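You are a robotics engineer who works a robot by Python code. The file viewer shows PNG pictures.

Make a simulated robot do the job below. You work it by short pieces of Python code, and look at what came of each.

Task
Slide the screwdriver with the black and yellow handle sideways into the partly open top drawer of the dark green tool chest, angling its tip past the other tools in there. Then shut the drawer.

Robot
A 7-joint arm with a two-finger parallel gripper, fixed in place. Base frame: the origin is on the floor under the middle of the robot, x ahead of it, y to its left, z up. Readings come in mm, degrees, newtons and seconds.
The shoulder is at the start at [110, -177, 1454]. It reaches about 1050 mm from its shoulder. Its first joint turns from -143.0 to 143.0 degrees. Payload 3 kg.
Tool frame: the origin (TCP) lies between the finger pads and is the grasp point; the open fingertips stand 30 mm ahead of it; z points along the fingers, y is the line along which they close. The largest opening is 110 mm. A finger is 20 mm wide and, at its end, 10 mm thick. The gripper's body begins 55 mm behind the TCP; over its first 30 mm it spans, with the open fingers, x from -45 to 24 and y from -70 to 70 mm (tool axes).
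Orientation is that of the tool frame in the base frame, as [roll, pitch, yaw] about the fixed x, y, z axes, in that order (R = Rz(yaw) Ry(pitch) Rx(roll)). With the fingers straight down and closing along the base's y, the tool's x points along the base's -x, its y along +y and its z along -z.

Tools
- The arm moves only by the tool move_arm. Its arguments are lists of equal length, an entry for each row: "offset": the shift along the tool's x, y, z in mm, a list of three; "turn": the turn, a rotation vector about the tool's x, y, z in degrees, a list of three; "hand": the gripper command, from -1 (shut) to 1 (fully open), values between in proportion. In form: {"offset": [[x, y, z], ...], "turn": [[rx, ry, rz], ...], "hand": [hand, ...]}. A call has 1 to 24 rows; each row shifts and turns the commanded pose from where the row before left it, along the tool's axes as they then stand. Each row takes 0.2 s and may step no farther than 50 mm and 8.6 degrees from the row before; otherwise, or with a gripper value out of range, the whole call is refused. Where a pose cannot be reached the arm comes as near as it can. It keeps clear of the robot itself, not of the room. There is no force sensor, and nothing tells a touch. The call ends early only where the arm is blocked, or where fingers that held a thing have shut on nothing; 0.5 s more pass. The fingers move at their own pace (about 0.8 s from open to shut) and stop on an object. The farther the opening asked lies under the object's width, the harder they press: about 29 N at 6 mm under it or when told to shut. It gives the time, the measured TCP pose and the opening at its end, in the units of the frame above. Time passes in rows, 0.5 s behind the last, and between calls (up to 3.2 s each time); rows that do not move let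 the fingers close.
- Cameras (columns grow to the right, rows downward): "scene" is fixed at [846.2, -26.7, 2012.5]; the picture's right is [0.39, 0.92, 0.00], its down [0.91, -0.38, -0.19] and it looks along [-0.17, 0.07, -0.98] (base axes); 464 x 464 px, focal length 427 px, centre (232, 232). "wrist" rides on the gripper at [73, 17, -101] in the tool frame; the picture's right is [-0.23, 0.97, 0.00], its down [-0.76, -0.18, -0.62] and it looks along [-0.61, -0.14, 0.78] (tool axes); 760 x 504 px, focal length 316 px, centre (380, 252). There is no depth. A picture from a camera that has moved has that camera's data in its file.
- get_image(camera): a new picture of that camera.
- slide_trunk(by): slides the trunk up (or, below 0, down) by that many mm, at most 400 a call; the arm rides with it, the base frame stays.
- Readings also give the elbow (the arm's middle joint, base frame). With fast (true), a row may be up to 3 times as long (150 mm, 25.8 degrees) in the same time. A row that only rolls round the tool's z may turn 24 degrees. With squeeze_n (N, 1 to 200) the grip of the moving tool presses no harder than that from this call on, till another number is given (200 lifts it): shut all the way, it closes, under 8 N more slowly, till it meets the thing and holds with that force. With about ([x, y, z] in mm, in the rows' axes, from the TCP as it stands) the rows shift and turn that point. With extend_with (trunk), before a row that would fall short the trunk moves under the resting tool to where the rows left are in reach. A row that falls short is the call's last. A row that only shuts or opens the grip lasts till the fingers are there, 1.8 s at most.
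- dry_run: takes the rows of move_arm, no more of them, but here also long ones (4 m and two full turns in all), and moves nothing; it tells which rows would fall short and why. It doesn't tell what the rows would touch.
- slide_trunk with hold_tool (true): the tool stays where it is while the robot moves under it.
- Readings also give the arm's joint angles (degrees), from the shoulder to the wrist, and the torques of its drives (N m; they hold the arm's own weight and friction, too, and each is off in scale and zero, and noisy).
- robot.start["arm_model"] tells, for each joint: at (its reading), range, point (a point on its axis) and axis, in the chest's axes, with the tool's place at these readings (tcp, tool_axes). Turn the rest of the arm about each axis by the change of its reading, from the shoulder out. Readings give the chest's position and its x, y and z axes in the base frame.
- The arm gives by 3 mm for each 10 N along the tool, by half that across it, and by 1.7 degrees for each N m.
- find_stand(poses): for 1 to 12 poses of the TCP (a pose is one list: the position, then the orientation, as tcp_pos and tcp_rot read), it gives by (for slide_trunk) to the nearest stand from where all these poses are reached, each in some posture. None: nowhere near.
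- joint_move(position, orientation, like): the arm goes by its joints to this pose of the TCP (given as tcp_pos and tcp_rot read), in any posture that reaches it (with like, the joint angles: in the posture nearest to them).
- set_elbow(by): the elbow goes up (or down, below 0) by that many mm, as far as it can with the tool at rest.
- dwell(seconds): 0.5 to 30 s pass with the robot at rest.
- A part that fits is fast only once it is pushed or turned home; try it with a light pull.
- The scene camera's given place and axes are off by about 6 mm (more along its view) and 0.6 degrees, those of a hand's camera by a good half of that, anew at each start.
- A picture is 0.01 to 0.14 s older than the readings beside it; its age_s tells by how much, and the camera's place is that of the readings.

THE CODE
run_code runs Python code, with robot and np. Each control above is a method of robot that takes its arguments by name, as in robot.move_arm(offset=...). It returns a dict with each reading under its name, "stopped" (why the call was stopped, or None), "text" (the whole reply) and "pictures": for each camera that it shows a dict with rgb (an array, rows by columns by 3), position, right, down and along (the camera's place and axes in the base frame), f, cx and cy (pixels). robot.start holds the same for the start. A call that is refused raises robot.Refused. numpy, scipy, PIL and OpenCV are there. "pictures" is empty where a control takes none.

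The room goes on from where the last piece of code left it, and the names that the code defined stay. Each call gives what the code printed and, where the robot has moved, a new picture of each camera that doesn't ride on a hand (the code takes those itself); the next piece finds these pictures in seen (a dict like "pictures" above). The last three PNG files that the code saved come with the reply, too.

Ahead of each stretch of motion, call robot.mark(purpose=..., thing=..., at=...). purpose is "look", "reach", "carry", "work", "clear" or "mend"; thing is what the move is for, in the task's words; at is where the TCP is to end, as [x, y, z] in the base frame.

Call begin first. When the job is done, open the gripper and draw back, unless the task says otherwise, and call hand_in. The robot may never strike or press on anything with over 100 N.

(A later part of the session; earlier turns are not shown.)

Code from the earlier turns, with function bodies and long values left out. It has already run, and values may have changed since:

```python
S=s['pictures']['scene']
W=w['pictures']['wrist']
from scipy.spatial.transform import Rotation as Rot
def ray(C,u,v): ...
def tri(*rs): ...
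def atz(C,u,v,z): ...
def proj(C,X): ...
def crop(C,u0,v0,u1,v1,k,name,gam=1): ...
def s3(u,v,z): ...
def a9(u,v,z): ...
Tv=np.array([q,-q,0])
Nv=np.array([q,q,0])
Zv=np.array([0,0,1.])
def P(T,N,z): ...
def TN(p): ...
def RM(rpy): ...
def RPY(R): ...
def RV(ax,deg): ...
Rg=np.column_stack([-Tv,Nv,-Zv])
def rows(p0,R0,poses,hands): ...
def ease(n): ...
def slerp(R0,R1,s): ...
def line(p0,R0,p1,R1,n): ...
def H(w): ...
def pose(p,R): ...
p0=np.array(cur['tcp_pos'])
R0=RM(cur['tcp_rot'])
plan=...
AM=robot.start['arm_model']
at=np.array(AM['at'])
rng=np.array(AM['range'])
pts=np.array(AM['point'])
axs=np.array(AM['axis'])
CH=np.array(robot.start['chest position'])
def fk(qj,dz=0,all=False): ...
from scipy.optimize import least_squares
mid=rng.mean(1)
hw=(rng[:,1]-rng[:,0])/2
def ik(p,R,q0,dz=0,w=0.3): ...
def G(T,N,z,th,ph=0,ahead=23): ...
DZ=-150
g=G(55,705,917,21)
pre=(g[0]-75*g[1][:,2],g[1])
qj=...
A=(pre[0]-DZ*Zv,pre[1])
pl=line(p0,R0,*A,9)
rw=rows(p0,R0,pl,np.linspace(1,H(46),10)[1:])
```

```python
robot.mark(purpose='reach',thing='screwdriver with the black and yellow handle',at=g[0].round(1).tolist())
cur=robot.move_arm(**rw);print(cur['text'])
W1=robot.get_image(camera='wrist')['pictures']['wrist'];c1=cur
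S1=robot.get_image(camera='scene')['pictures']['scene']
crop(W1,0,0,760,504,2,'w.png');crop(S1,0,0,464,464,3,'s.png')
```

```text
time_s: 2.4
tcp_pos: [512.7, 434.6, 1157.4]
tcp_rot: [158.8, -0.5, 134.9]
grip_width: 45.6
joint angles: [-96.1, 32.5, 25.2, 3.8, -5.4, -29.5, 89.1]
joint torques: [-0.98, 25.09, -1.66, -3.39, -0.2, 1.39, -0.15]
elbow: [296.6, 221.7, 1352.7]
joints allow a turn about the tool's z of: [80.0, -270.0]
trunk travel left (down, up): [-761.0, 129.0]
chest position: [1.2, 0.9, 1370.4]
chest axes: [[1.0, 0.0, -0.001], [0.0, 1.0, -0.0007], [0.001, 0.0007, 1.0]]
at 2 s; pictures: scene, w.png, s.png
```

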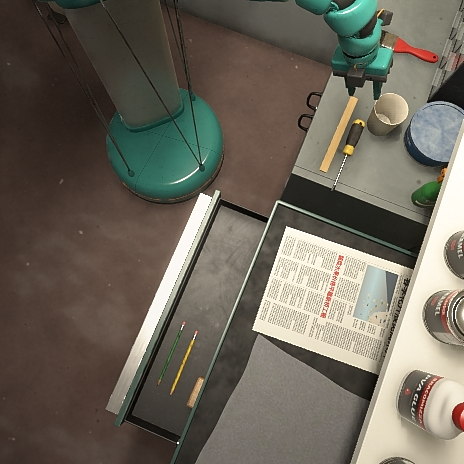

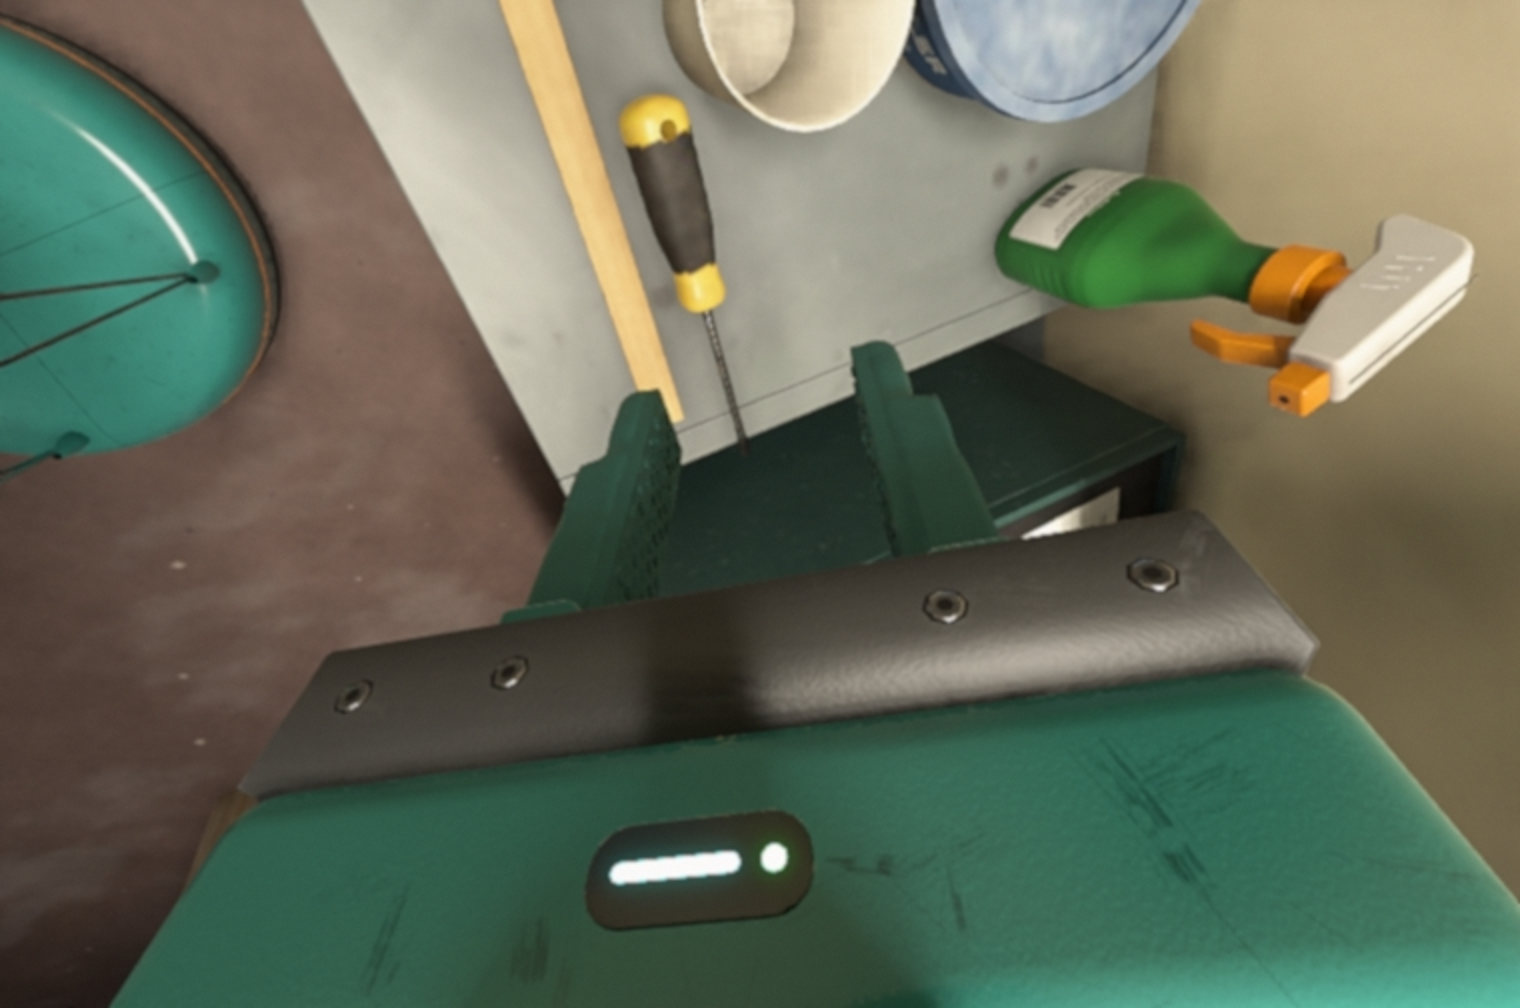

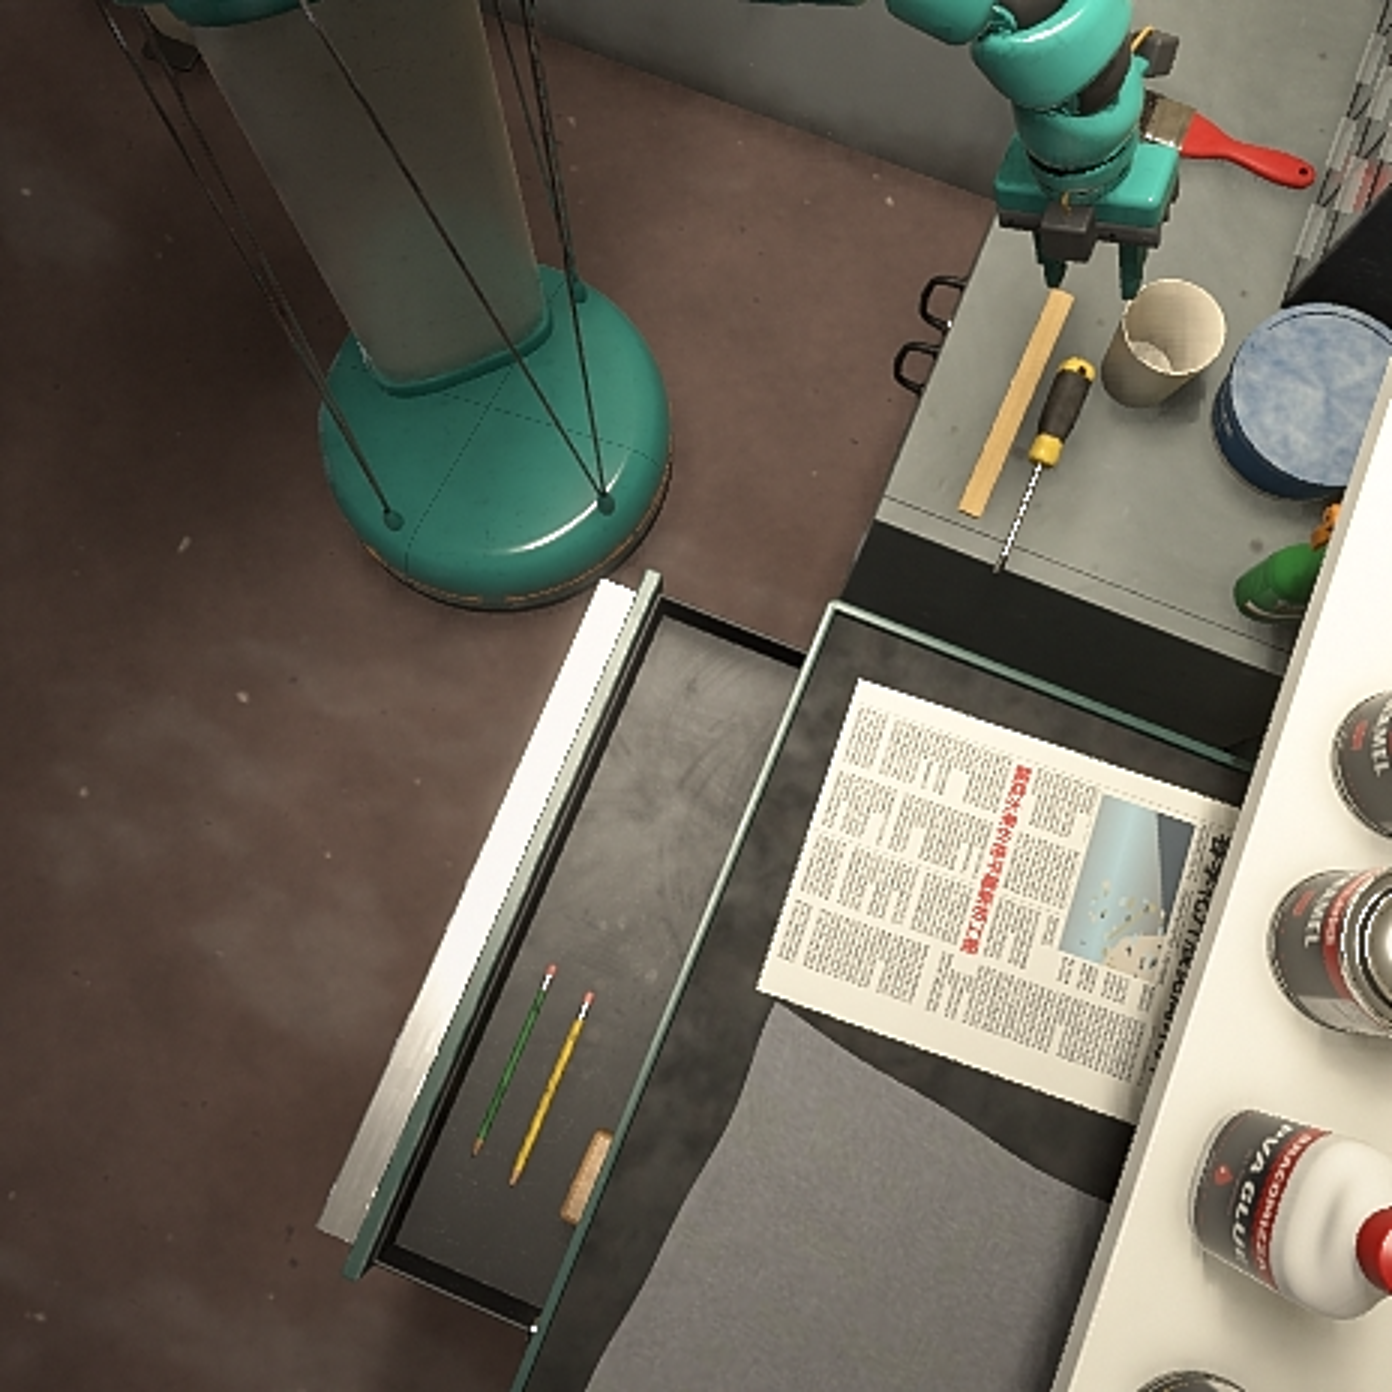

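```python
def r2(C,u,v): return ray(C,u/2,v/2)
def show(n,*rs):
    x,e=tri(*rs);print(n,TN(x),e)
def wb(u,v): return ray(W,350+u/5,100+v/5)
show('hole',wb(681,607),r2(W1,668,129))
show('stick',wb(187,890),r2(W1,684,420))
show('spot',wb(176,617),r2(W1,521,340))
show('spot2',wb(378,718),r2(W1,662,297))
show('collar',wb(447,774),r2(W1,700,288))
show('tip',ray(S,290+378/9,80+997/9),r2(W1,745,456))
# cup rim: circle fit from scene + wrist rays
rim=[ray(S,290+u/9,80+v/9) for u,v in [(757,250),(900,117),(1067,270),(925,403),(800,155),(1025,365)]]+[r2(W1,u,v) for u,v in [(698,10),(722,75),(800,130),(870,95),(912,10)]]+[wb(u,v) for u,v in [(848,810),(878,740),(1240,603),(1305,670)]]
def f(x): return [np.linalg.norm((p+d*(x[2]-p[2])/d[2])[:2]-x[:2])-x[3] for p,d in rim]
r=least_squares(f,[524,552,990,45]);print(TN(r.x[:3]),r.x[3],np.round(r.fun,1))
crop(W1,270,20,450,240,6,'a.png')
```

```text
hole [ 19.  724.8 916.7] [0.1, 0.1]
stick [177.4 687.2 892.9] [0.4, 0.4]
spot [ 83.3 621.1 923.5] [2.3, 2.3]
spot2 [101.  700.5 885.5] [0.7, 0.7]
collar [100.  721.5 897.6] [0.8, 0.8]
tip [212.6 710.1 906.7] [5.8, 5.8]
[ -17.5  764.1 1000.1] 43.39730381738033 [ 5.   0.2 -3.9  1.1  3.1 -2.  -6.8 -5.6 -0.6  1.5  3.6  0.4  1.9  2.9 -0.9]
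at 2 s; pictures: a.png
```

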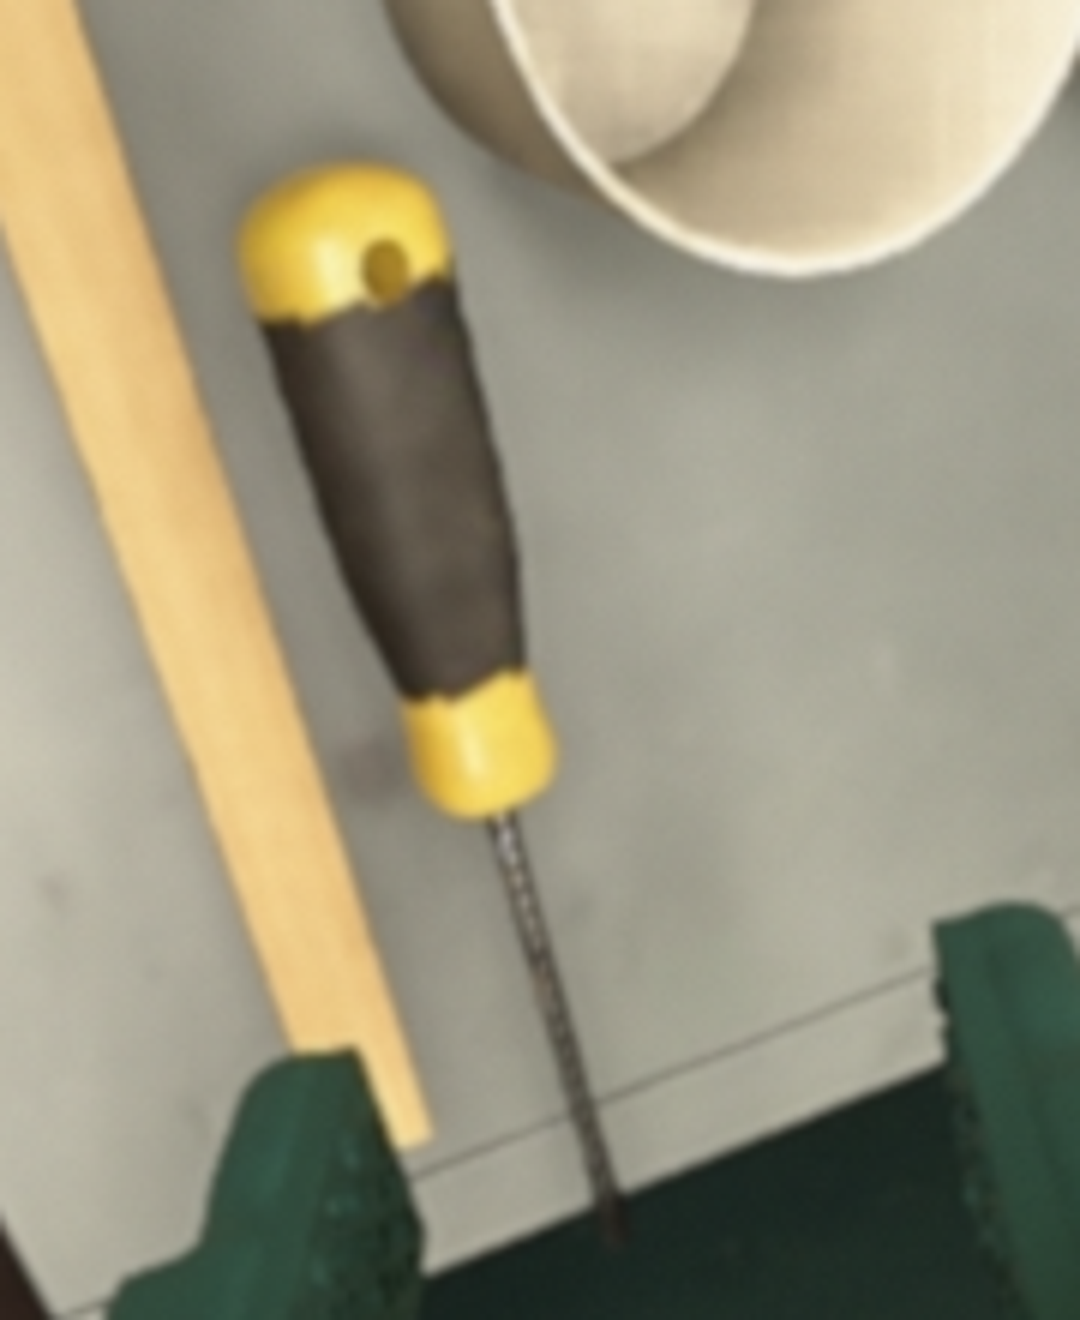

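```python
cur=robot.slide_trunk(by=-150);print(cur['text'])
W2=robot.get_image(camera='wrist')['pictures']['wrist'];c2=cur
S2=robot.get_image(camera='scene')['pictures']['scene']
crop(W2,0,0,760,504,2,'w.png');crop(S2,290,50,420,210,8,'s.png')
```

```text
time_s: 4.9
tcp_pos: [513.3, 434.1, 1008.8]
tcp_rot: [158.8, -0.3, 134.8]
grip_width: 45.6
joint angles: [-95.9, 32.6, 25.1, 3.8, -5.6, -29.6, 89.1]
joint torques: [-1.77, 17.84, -1.22, 5.26, 0.16, 0.34, -0.2]
elbow: [295.9, 223.2, 1200.6]
trunk travel left (down, up): [-611.0, 279.0]
chest position: [1.2, 1.6, 1217.2]
chest axes: [[1.0, 0.0, -0.001], [0.0, 1.0, -0.0007], [0.001, 0.0007, 1.0]]
at 5 s; pictures: scene, w.png, s.png
```

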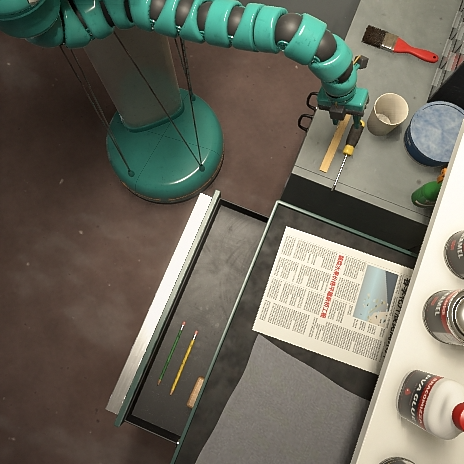

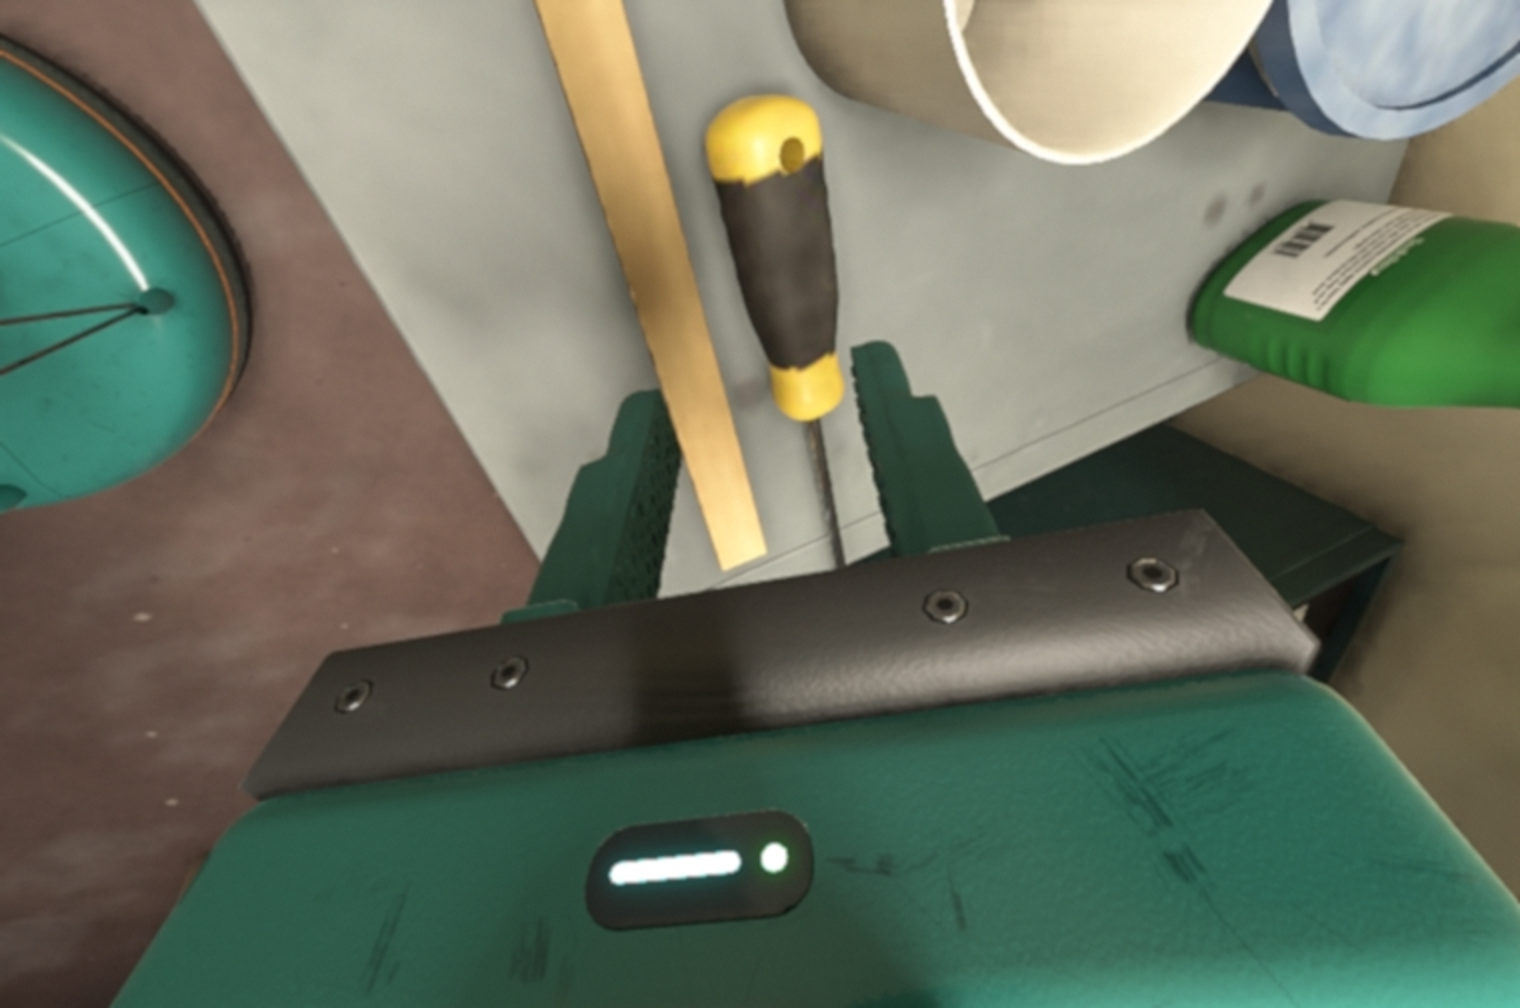

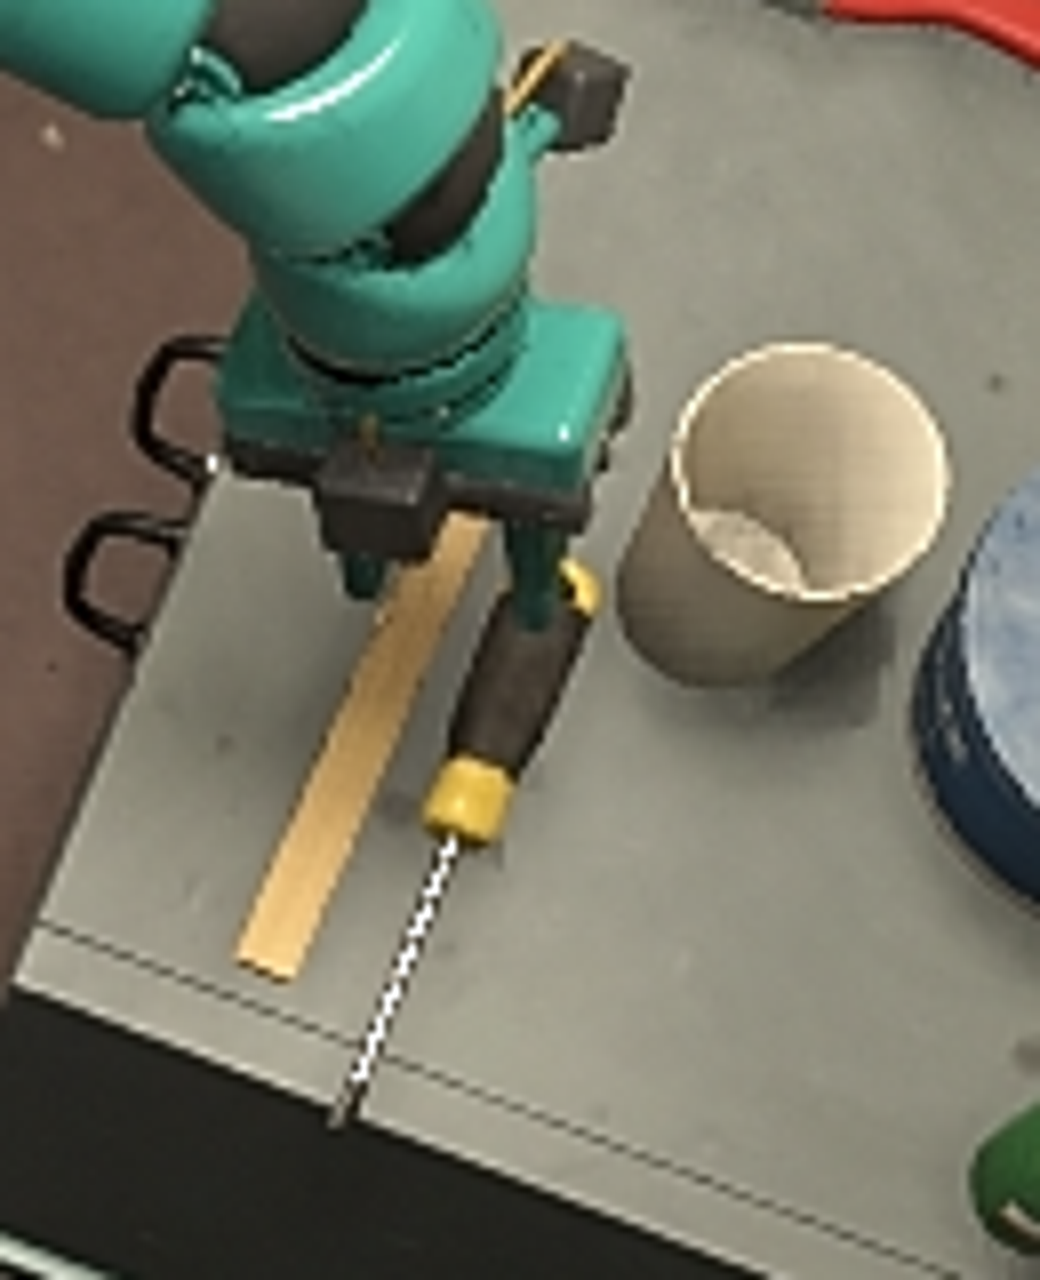

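```python
h2=lambda u,v:(u/2,v/2); h3=lambda u,v:(u/3,v/3); WB=lambda u,v:(350+u/5,100+v/5); A9=lambda u,v:(290+u/9,80+v/9); A6=lambda u,v:(270+u/6,20+v/6); WC=lambda u,v:(110+u/5,150+v/5); B9=lambda u,v:(170+u/9,170+v/9)
cams={'S':S,'0':W,'1':W1,'2':W2}
feat={
'hole':{'0':WB(681,607),'1':A6(386,271),'2':h2(792,154),'S':A9(637,390)},
'st3':{'0':WB(187,890),'1':A6(434,1137),'2':h2(767,553),'S':A9(330,835)},
'st4':{'0':WB(124,857),'2':h2(723,570),'S':A9(262,808)},
'st1':{'0':WB(755,143),'S':A9(548,142)},
'st2':{'0':WB(828,205),'S':A9(616,168)},
'b_spot2':{'0':WB(378,718),'1':A6(370,770),'2':h2(748,392),'S':A9(445,638)},
'b_sp3':{'1':h2(1001,176),'2':h2(1215,209),'S':h3(1257,545)},
'b_sp4':{'1':h2(1032,164),'2':h2(1257,194)},
'b_sp':{'0':WB(176,617),'S':A9(250,565),'1':h2(521,340)},
'b_sp5':{'0':WB(1255,318),'S':A9(690,245)},
'b_corner':{'0':WC(1062,577),'S':A9(14,835)},
'f_1':{'1':h2(178,565),'2':h2(142,617),'0':h2(194,111),'S':h3(243,696)},
'f_2':{'1':h2(184,676),'2':h2(152,734),'0':h2(82,183),'S':h3(83,791)},
'f_3':{'1':h2(200,742),'2':h2(172,802),'0':h2(24,240)},
'f_4':{'1':h2(358,578),'2':h2(344,625),'0':h2(326,274),'S':h3(329,855)},
'anchor':{'1':h2(204,271),'2':h2(156,300),'S':h3(605,503)},
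'chestback':{'1':h2(1186,436),'2':h2(1403,541)},
'dr_out':{'0':WC(297,708),'S':B9(412,175)},
'dr_in':{'0':WC(354,720),'S':B9(452,190)},
'hd_out':{'0':WC(163,710),'S':B9(275,205)},
}
for k,o in feat.items(): show(k,*[ray(cams[c],*uv) for c,uv in o.items()])
Rt=RM(c2['tcp_rot']);pt=np.array(c2['tcp_pos'])
for y in (-22.8,22.8,-55,55):
    print(y,[ (2*proj(W2,pt+Rt@[x,y,30])).round() for x in (10,7,-7,-10)])
```

```text
hole [ 15.6 715.2 934.9] [3.3, 5.9, 2.8, 6.4]
st3 [169.6 682.1 903.4] [0.6, 4.8, 3.9, 8.1]
st4 [168.3 659.3 902. ] [1.2, 6.0, 7.2]
st1 [-66.7 661.1 911.7] [2.6, 2.6]
st2 [-65.9 682.9 912.1] [2.0, 2.0]
b_spot2 [ 94.8 694.  899.4] [1.8, 5.6, 4.0, 8.7]
b_sp3 [ 97.3 916.4 902.7] [3.8, 2.3, 2.3]
b_sp4 [102.7 954.  890.1] [0.1, 0.1]
b_sp [ 93.4 623.  902.1] [6.5, 3.5, 5.1]
b_sp5 [-72.3 730.3 930.8] [35.7, 35.7]
b_corner [202.5 590.  896.7] [4.5, 4.5]
f_1 [ 539.7 -232.6  -18.3] [4.9, 5.6, 3.8, 14.3]
f_2 [ 775.4 -399.8  -20.3] [5.3, 6.4, 3.7, 15.3]
f_3 [ 968.7 -508.8  -39.3] [0.7, 0.6, 0.5]
f_4 [715.2   4.3 -17.3] [4.3, 5.4, 2.7, 12.1]
anchor [ 78.1 219.6 183.9] [6.6, 7.1, 13.7]
chestback [ 323.  1051.5  956.8] [0.6, 0.6]
dr_out [334.1 422.2 925.1] [5.7, 5.7]
dr_in [333.3 435.4 923.3] [6.5, 6.5]
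hd_out [357.7 389.1 923.1] [6.5, 6.5]
-22.8 [array([652., 388.]), array([656., 399.]), array([675., 449.]), array([678., 459.])]
22.8 [array([850., 345.]), array([852., 358.]), array([860., 412.]), array([862., 422.])]
-55 [array([522., 416.]), array([527., 427.]), array([553., 473.]), array([558., 483.])]
55 [array([1002.,  313.]), array([1002.,  326.]), array([1001.,  384.]), array([1001.,  395.])]
at 5 s; pictures: none, as the robot has not moved
```

```python
feat['b_sp5']={'0':WB(1255,318),'S':A9(1121,160)}
show('sp5',*[ray(cams[c],*uv) for c,uv in feat['b_sp5'].items()]); del feat['b_sp5']; feat['b_sp'].pop('1')
reads={'0':robot.start,'1':c1,'2':c2}
def adj(C,dp,Rw):
    D=dict(C);D['position']=C['position']+dp
    for k in ('right','down','along'): D[k]=Rw@C[k]
    return D
def adjW(C,rd,x,ex=np.zeros(6)):
    Rt=RM(rd['tcp_rot']);return adj(C,Rt@x[6:9]+ex[:3],Rot.from_rotvec(np.radians(Rt@x[9:12]+ex[3:])).as_matrix())
def adjS(C,x): return adj(C,x[:3],Rot.from_rotvec(np.radians(x[3:6])).as_matrix())
toolobs=[('2','2',[10,-22.8,30],h2(658,390),1.5),('2','2',[10,22.8,30],h2(851,347),1.5),('0','0',[10,-55,30],h2(540,414),4),('0','0',[10,55,30],h2(991,318),4),
 ('S','0',[0,-59,30],h3(893,190),1.2),('S','1',[0,-27,30],h3(1056,286),1.2),('S','1',[0,27,30],h3(1129,297),1.2),('S','2',[0,-27,30],(290+362/8,50+590/8),1.2),('S','2',[0,27,30],(290+535/8,50+620/8),1.2)]
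def BA(verbose=True):
    ks=list(feat);wk=[c for c in cams if c!='S'];n0=13+6*len(wk)
    x0=np.r_[np.zeros(12),900,np.zeros(6*len(wk)),np.concatenate([tri(*[ray(cams[c],*uv) for c,uv in feat[k].items()])[0] for k in ks])]
    def getc(x):
        Cs={c:adjW(cams[c],reads[c],x,x[13+6*i:19+6*i]) for i,c in enumerate(wk)};Cs['S']=adjS(S,x);return Cs
    def f(x):
        Cs=getc(x);r=[x[:3]/6,x[3:6]/.5,x[6:9]/2.5,x[9:12]/.3,x[13:n0]/np.tile([.7,.7,.7,.12,.12,.12],len(wk))]
        for i,k in enumerate(ks):
            X=x[n0+3*i:n0+3*i+3]
            for c,uv in feat[k].items(): r.append((proj(Cs[c],X)-uv)/((0.5 if c=='S' else 0.7)*(2 if 'sp' in k else 1)))
            if k.startswith('f_'): r.append([X[2]/2])
            if k.startswith('b_'): r.append([(X[2]-x[12])/.5])
        for c,rd,X,uv,sg in toolobs: r.append((proj(Cs[c],np.array(reads[rd]['tcp_pos'])+RM(reads[rd]['tcp_rot'])@X)-uv)/sg)
        return np.concatenate(r)
    r=least_squares(f,x0,loss='soft_l1',f_scale=2);x=r.x
    sd=np.sqrt(np.diag(np.linalg.inv(r.jac.T@r.jac)))
    print('rms',np.sqrt(np.mean(r.fun**2)),x[:13].round(2),sd[12]);print(x[13:n0].round(2))
    for i,k in enumerate(ks): print(k,TN(x[n0+3*i:n0+3*i+3]),sd[n0+3*i:n0+3*i+3].round(1))
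    print(r.fun[-2*len(toolobs):].round(1))
    return x,getc(x)
X,Cs=BA()
crop(W2,310,30,470,240,6,'a.png')
```

```text
sp5 [-111.4  811.2  903.3] [22.3, 22.3]
rms 0.5282553354751428 [ -1.09   4.19   2.02   0.2   -0.33  -0.08   4.69   0.47  -9.38  -0.01   0.02  -0.08 900.82] 1.8859674306648815
[ 0.47  0.64  0.27  0.07 -0.06  0.02 -0.66 -0.05 -0.36  0.04  0.06  0.05 -0.3   0.18  0.24 -0.05  0.03 -0.02]
hole [ 13.2 719.4 933.2] [1.2 0.8 2.4]
st3 [168.8 683.9 906.9] [1.3 1.  1.9]
st4 [168.2 662.4 905.8] [1.3 1.  1.9]
st1 [-71.1 669.5 905.9] [1.3 1.3 3. ]
st2 [-70.1 691.8 906.8] [1.3 1.4 3. ]
b_spot2 [ 93.5 696.6 900.8] [1.4 1.  1.9]
b_sp3 [ 95.8 925.1 900.8] [2.2 1.5 1.9]
b_sp4 [ 96.4 948.7 900.8] [2.7 1.7 1.9]
b_sp [ 94.3 632.2 900.8] [2.  1.7 1.9]
b_corner [202.6 595.  900.8] [1.5 1.3 1.9]
f_1 [ 532.5 -222.2    0.2] [4.5 4.8 1.9]
f_2 [ 765.4 -386.3   -0.2] [5.2 5.7 1.9]
f_3 [ 940.2 -482.    -0. ] [5.8 7.2 2. ]
f_4 [707.5  11.5  -0.4] [4.4 4.4 1.9]
anchor [ 75.5 226.8 202.6] [3.4 3.5 6.3]
chestback [ 315.1 1046.2  966.8] [5.9 1.8 3.1]
dr_out [332.8 426.5 931.9] [1.8 1.9 2. ]
dr_in [332.1 440.  929.8] [1.8 1.9 2. ]
hd_out [356.  393.8 930. ] [1.9 2.  2. ]
[ 1.3 -0.9 -1.4  0.3  0.6  0.  -0.2  0.2 -0.2 -1.7  0.7 -1.1  0.3 -1.1  1.2 -0.7  0.1 -0.7]
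at 5 s; pictures: a.png
```

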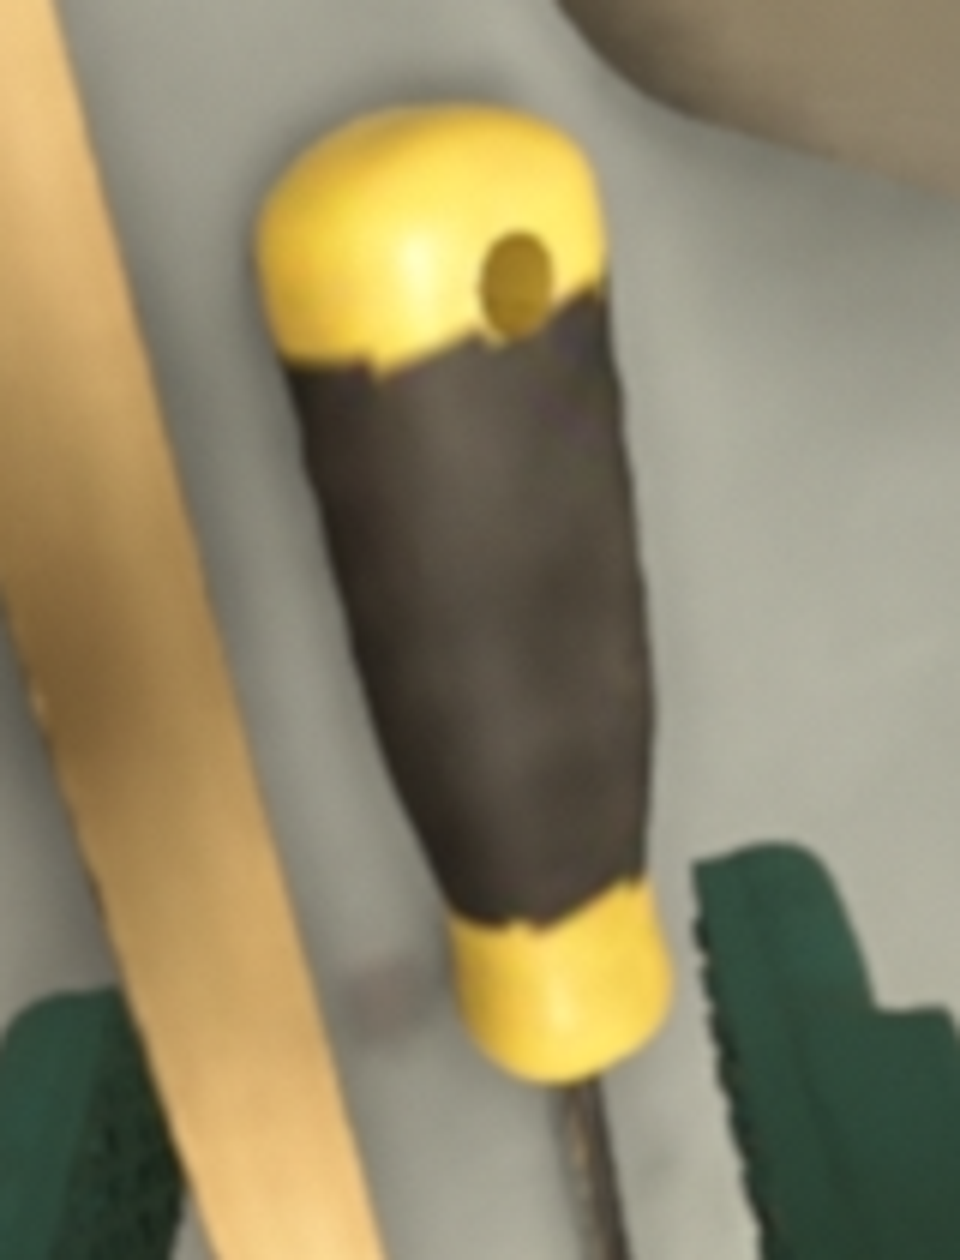

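```python
C=Cs['2']
def a6(u,v): return (310+u/6,30+v/6)
def sil(C,L,Rr,z):
    p,d1=ray(C,*L);_,d2=ray(C,*Rr)
    # angles about T axis
    a1=np.arctan2(d1@Nv,-d1[2]);a2=np.arctan2(d2@Nv,-d2[2]);am=(a1+a2)/2
    D=(p[2]-z)/np.cos(am);dm=d1+d2
    return round((p+dm*(z-p[2])/dm[2])@Tv,1),round(p@Nv+D*np.sin(am),1),round(2*D*np.sin(abs(a2-a1)/2),1)
for L,Rr in [((258,270),(602,200)),((285,370),(610,310)),((318,520),(628,460)),((350,650),(647,590)),((380,760),(655,710)),((450,915),(648,880)),((458,1000),(673,970)),((560,1090),(602,1085)),((595,1255),(637,1250))]:
    print(sil(C,a6(*L),a6(*Rr),917))
print('W1');
for L,Rr in [((240,260),(445,220)),((315,490),(495,450)),((412,760),(556,740)),((598,1230),(628,1225))]: print(sil(Cs['1'],A6(*L),A6(*Rr),917))
print('W0')
for L,Rr in [((595,530),(728,600)),((500,630),(620,695)),((392,765),(485,812))]: print(sil(Cs['0'],WB(*L),WB(*Rr),917))
print('S',[TN(atz(Cs['S'],*A9(*uv),917)) for uv in [(630,352),(585,490),(512,672),(378,997)]])
print('stick',[TN(atz(C,*a6(*uv),906)) for uv in [(50,0),(170,420),(262,770),(385,1255)]])
rim=[ray(Cs['S'],290+u/9,80+v/9) for u,v in [(757,250),(900,117),(1067,270),(925,403),(800,155),(1025,365)]]+[r2(Cs['1'],u,v) for u,v in [(698,10),(722,75),(800,130),(870,95),(912,10)]]+[ray(Cs['0'],*WB(u,v)) for u,v in [(848,810),(878,740),(1240,603),(1305,670)]]+[r2(Cs['2'],u,v) for u,v in [(948,10),(985,108),(1075,160),(1190,105),(1265,10)]]
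def f(x): return [np.linalg.norm((p+d*(x[2]-p[2])/d[2])[:2]-x[:2])-x[3] for p,d in rim]
r=least_squares(f,[524,552,990,45]);print(TN(r.x[:3]),r.x[3],np.round(r.fun,1));cup=r.x
# finger outline in tool frame (x=+10 face)
def toolx(C,rd,uv,x):
    p,d=ray(C,*uv);Rt=RM(rd['tcp_rot']);p=Rt.T@(p-rd['tcp_pos']);d=Rt.T@d;return (p+d*(x-p[0])/d[0]).round(1)
for uv in [(658,390),(635,393),(622,402),(612,430),(607,455),(582,466),(533,592),(851,347),(880,341),(893,348),(912,396),(936,396),(997,532)]: print(uv,toolx(C,c2,h2(*uv),10))
```

```text
(np.float64(9.8), np.float64(717.7), np.float64(34.0))
(np.float64(19.2), np.float64(717.3), np.float64(33.0))
(np.float64(33.7), np.float64(716.8), np.float64(33.0))
(np.float64(47.4), np.float64(716.6), np.float64(33.0))
(np.float64(60.5), np.float64(716.0), np.float64(31.5))
(np.float64(80.9), np.float64(715.8), np.float64(24.0))
(np.float64(92.8), np.float64(715.5), np.float64(26.7))
(np.float64(107.6), np.float64(714.8), np.float64(5.4))
(np.float64(134.5), np.float64(714.7), np.float64(5.8))
W1
(np.float64(9.1), np.float64(717.8), np.float64(33.3))
(np.float64(43.6), np.float64(717.0), np.float64(31.4))
(np.float64(92.8), np.float64(716.3), np.float64(26.8))
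(np.float64(200.6), np.float64(713.5), np.float64(6.7))
W0
(np.float64(11.5), np.float64(717.2), np.float64(34.3))
(np.float64(46.1), np.float64(715.6), np.float64(32.7))
(np.float64(94.7), np.float64(715.4), np.float64(26.4))
S [array([ -8.1, 715.3, 917. ]), array([ 39.7, 717.4, 917. ]), array([103.4, 716.3, 917. ]), array([214.5, 713.3, 917. ])]
stick [array([-16.7, 690.3, 906. ]), array([ 19.9, 689.9, 906. ]), array([ 57.8, 688.7, 906. ]), array([127.5, 685.8, 906. ])]
[-21.3 771.3 995.8] 43.81087007191124 [ 0.7  0.2  0.3  0.2  0.3  0.2 -0.4 -0.4  0.5 -0.8  0.2  0.  -1.1  0.  -0.4 -0.   0.5  0.5 -0.2 -0.3]
(658, 390) [ 10.  -23.7  29. ]
(635, 393) [ 10.  -29.8  30.1]
(622, 402) [ 10.  -32.6  26.7]
(612, 430) [ 10.  -32.7  13.9]
(607, 455) [ 10.  -31.8   3.5]
(582, 466) [ 10. -37.   1.]
(533, 592) [ 10.  -37.1 -35.6]
(851, 347) [10.  23.8 30. ]
(880, 341) [10.  30.6 29.9]
(893, 348) [10.  32.8 25. ]
(912, 396) [10.  32.9  2.7]
(936, 396) [10.  37.2  0.9]
(997, 532) [ 10.   37.2 -39.7]
at 5 s; pictures: none, as the robot has not moved
```

```python
for c in (c1,c2):
    p,R=fk(np.array(c['joint angles']),c['chest position'][2]-CH[2]);print(TN(p),TN(c['tcp_pos']))
def G2(T,N,z,th,ph=0,ahead=24.5,yaw=-1.3):
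    R=RV(Zv,yaw)@RV(Tv,th)@RV(Nv,ph)@Rg
    return P(T,N,z)-ahead*R[:,2],R
pc=np.array(cur['tcp_pos']);Rc=RM(cur['tcp_rot'])
for ph in (0,5):
  for th in (18,19,20,21,22,23):
    g=G2(52,717.3,917.8,th,ph)
    qj,e=ik(*g,np.array(cur['joint angles']),-150)
    print(ph,th,qj.round(1),round(e,1),robot.dry_run(**rows(pc,Rc,line(pc,Rc,*g,6),H(41)))['text'][:200])
```

```text
[  56.5  653.8 1144.2] [  55.2  669.8 1157.4]
[ 57.5 653.9 993.3] [  56.   669.9 1008.8]
0 18 [-65.2  28.1   3.6   8.1  -3.7 -32.7 103.3] 14.0 every row is in reach
0 19 [-65.3  28.1   3.6   8.1  -4.  -32.4 103.4] 11.1 every row is in reach
0 20 [-65.4  28.    3.6   8.1  -4.3 -32.2 103.5] 8.1 every row is in reach
0 21 [-65.5  28.    3.5   8.1  -4.6 -31.9 103.6] 5.2 every row is in reach
0 22 [-65.6  28.    3.5   8.1  -4.8 -31.7 103.7] 2.3 every row is in reach
0 23 [-66.2  28.6   3.9   6.6  -5.2 -30.1 103.8] 0.0 every row is in reach
5 18 [-63.6  28.1   4.1   8.1   2.1 -32.4 101.7] 10.6 every row is in reach
5 19 [-63.7  28.1   4.1   8.1   1.9 -32.2 101.7] 7.6 every row is in reach
5 20 [-63.7  28.    4.1   8.1   1.6 -31.9 101.7] 4.6 every row is in reach
5 21 [-63.8  28.    4.    8.1   1.4 -31.6 101.7] 1.7 every row is in reach
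5 22 [-64.4  29.    4.4   6.1   0.9 -29.6 101.2] 0.0 every row is in reach
5 23 [-69.2  29.5   7.9   4.9   1.6 -28.2  98.9] 0.0 every row is in reach
at 5 s; pictures: scene
```

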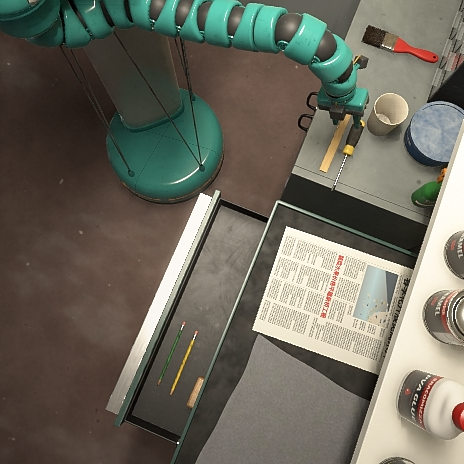

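```python
for th in (10,12,14,15,16,17,18):
    g=G2(52,717.3,917.8,th,0)
    print(th,robot.dry_run(**rows(pc,Rc,line(pc,Rc,*g,6),H(41)))['text'][:300])
```

```text
10 would fall short: row 4, 5, 6 (row 4: the arm can't take that pose from this posture; short by 9.0 mm and 1.0 degrees; no clear posture reaches the last pose from here; it does with the tool turned by [15.0, 0.0, 2.0] degrees about the base axes; with extend_with the robot looks for a place from whi
12 would fall short: row 4, 5, 6 (row 4: the arm can't take that pose from this posture; short by 4.0 mm and 1.0 degrees; no clear posture reaches the last pose from here; it does with the tool turned by [15.0, 0.0, 2.0] degrees about the base axes; with extend_with the robot looks for a place from whi
14 would fall short: row 5, 6 (row 5: the arm can't take that pose from this posture; short by 12.0 mm and 1.0 degrees; no clear posture reaches the last pose from here; it does with the tool turned by [15.0, 0.0, 3.0] degrees about the base axes; with extend_with the robot looks for a place from which
15 would fall short: row 5, 6 (row 5: the arm can't take that pose from this posture; short by 8.0 mm and 1.0 degrees; no clear posture reaches the last pose from here; it does with the tool turned by [15.0, -1.0, 3.0] degrees about the base axes; with extend_with the robot looks for a place from which
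16 would fall short: row 5, 6 (row 5: the arm can't take that pose from this posture; short by 4.0 mm and 0.0 degrees; no clear posture reaches the last pose from here; it does with the tool turned by [10.0, 10.0, 4.0] degrees about the base axes; with extend_with the robot looks for a place from which
17 would fall short: row 6 (row 6: the arm can't take that pose from this posture; short by 7.0 mm and 0.0 degrees; no clear posture reaches the last pose from here; it does with the tool turned by [10.0, 10.0, 4.0] degrees about the base axes; with extend_with the robot looks for a place from which th
18 every row is in reach
at 5 s; pictures: scene
```

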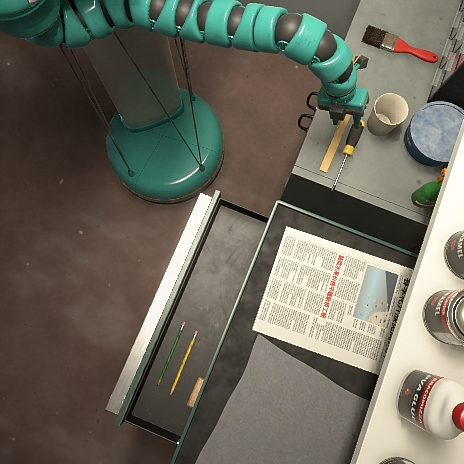

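```python
def bez(ctrl,s):
    c=[np.array(x,float) for x in ctrl]
    while len(c)>1: c=[a+(b-a)*s for a,b in zip(c[:-1],c[1:])]
    return c[0]
def now(): return np.array(cur['tcp_pos']),RM(cur['tcp_rot'])
g=G2(52,717.2,917.7,20.5,0,24)
zt=g[1][:,2];e=g[0]-16*zt
pc,Rc=now()
pl=[(bez([pc,g[0]-45*zt,e],s),slerp(Rc,g[1],s)) for s in ease(5)]
robot.mark(purpose='reach',thing='screwdriver with the black and yellow handle',at=g[0].round(1).tolist())
cur=robot.move_arm(**rows(pc,Rc,pl,H(41)));print(cur['text']);print(TN(e),TN(cur['tcp_pos']),RPY(g[1]))
W3=robot.get_image(camera='wrist')['pictures']['wrist'];c3=cur
S3=robot.get_image(camera='scene')['pictures']['scene']
crop(W3,0,0,760,504,2,'w.png');crop(S3,290,80,420,210,9,'s.png');crop(W3,280,60,480,300,6,'a.png')
```

```text
time_s: 7.0
tcp_pos: [532.1, 460.7, 955.4]
tcp_rot: [159.8, 0.0, 133.8]
grip_width: 40.6
joint angles: [-79.0, 32.6, 14.1, 0.3, -6.3, -25.9, 96.8]
joint torques: [-0.59, 20.91, -1.0, 4.43, -0.11, 0.47, -0.19]
elbow: [333.0, 239.3, 1184.6]
joints allow a turn about the tool's z of: [70.0, -280.0]
trunk travel left (down, up): [-611.0, 279.0]
chest position: [1.6, 1.7, 1216.9]
chest axes: [[1.0, -0.0001, -0.0013], [0.0001, 1.0, -0.0008], [0.0013, 0.0008, 1.0]]
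[ 51.7 703.2 955.2] [ 50.5 702.  955.4] [159.5   0.  133.7]
at 7 s; pictures: scene, w.png, s.png, a.png
```

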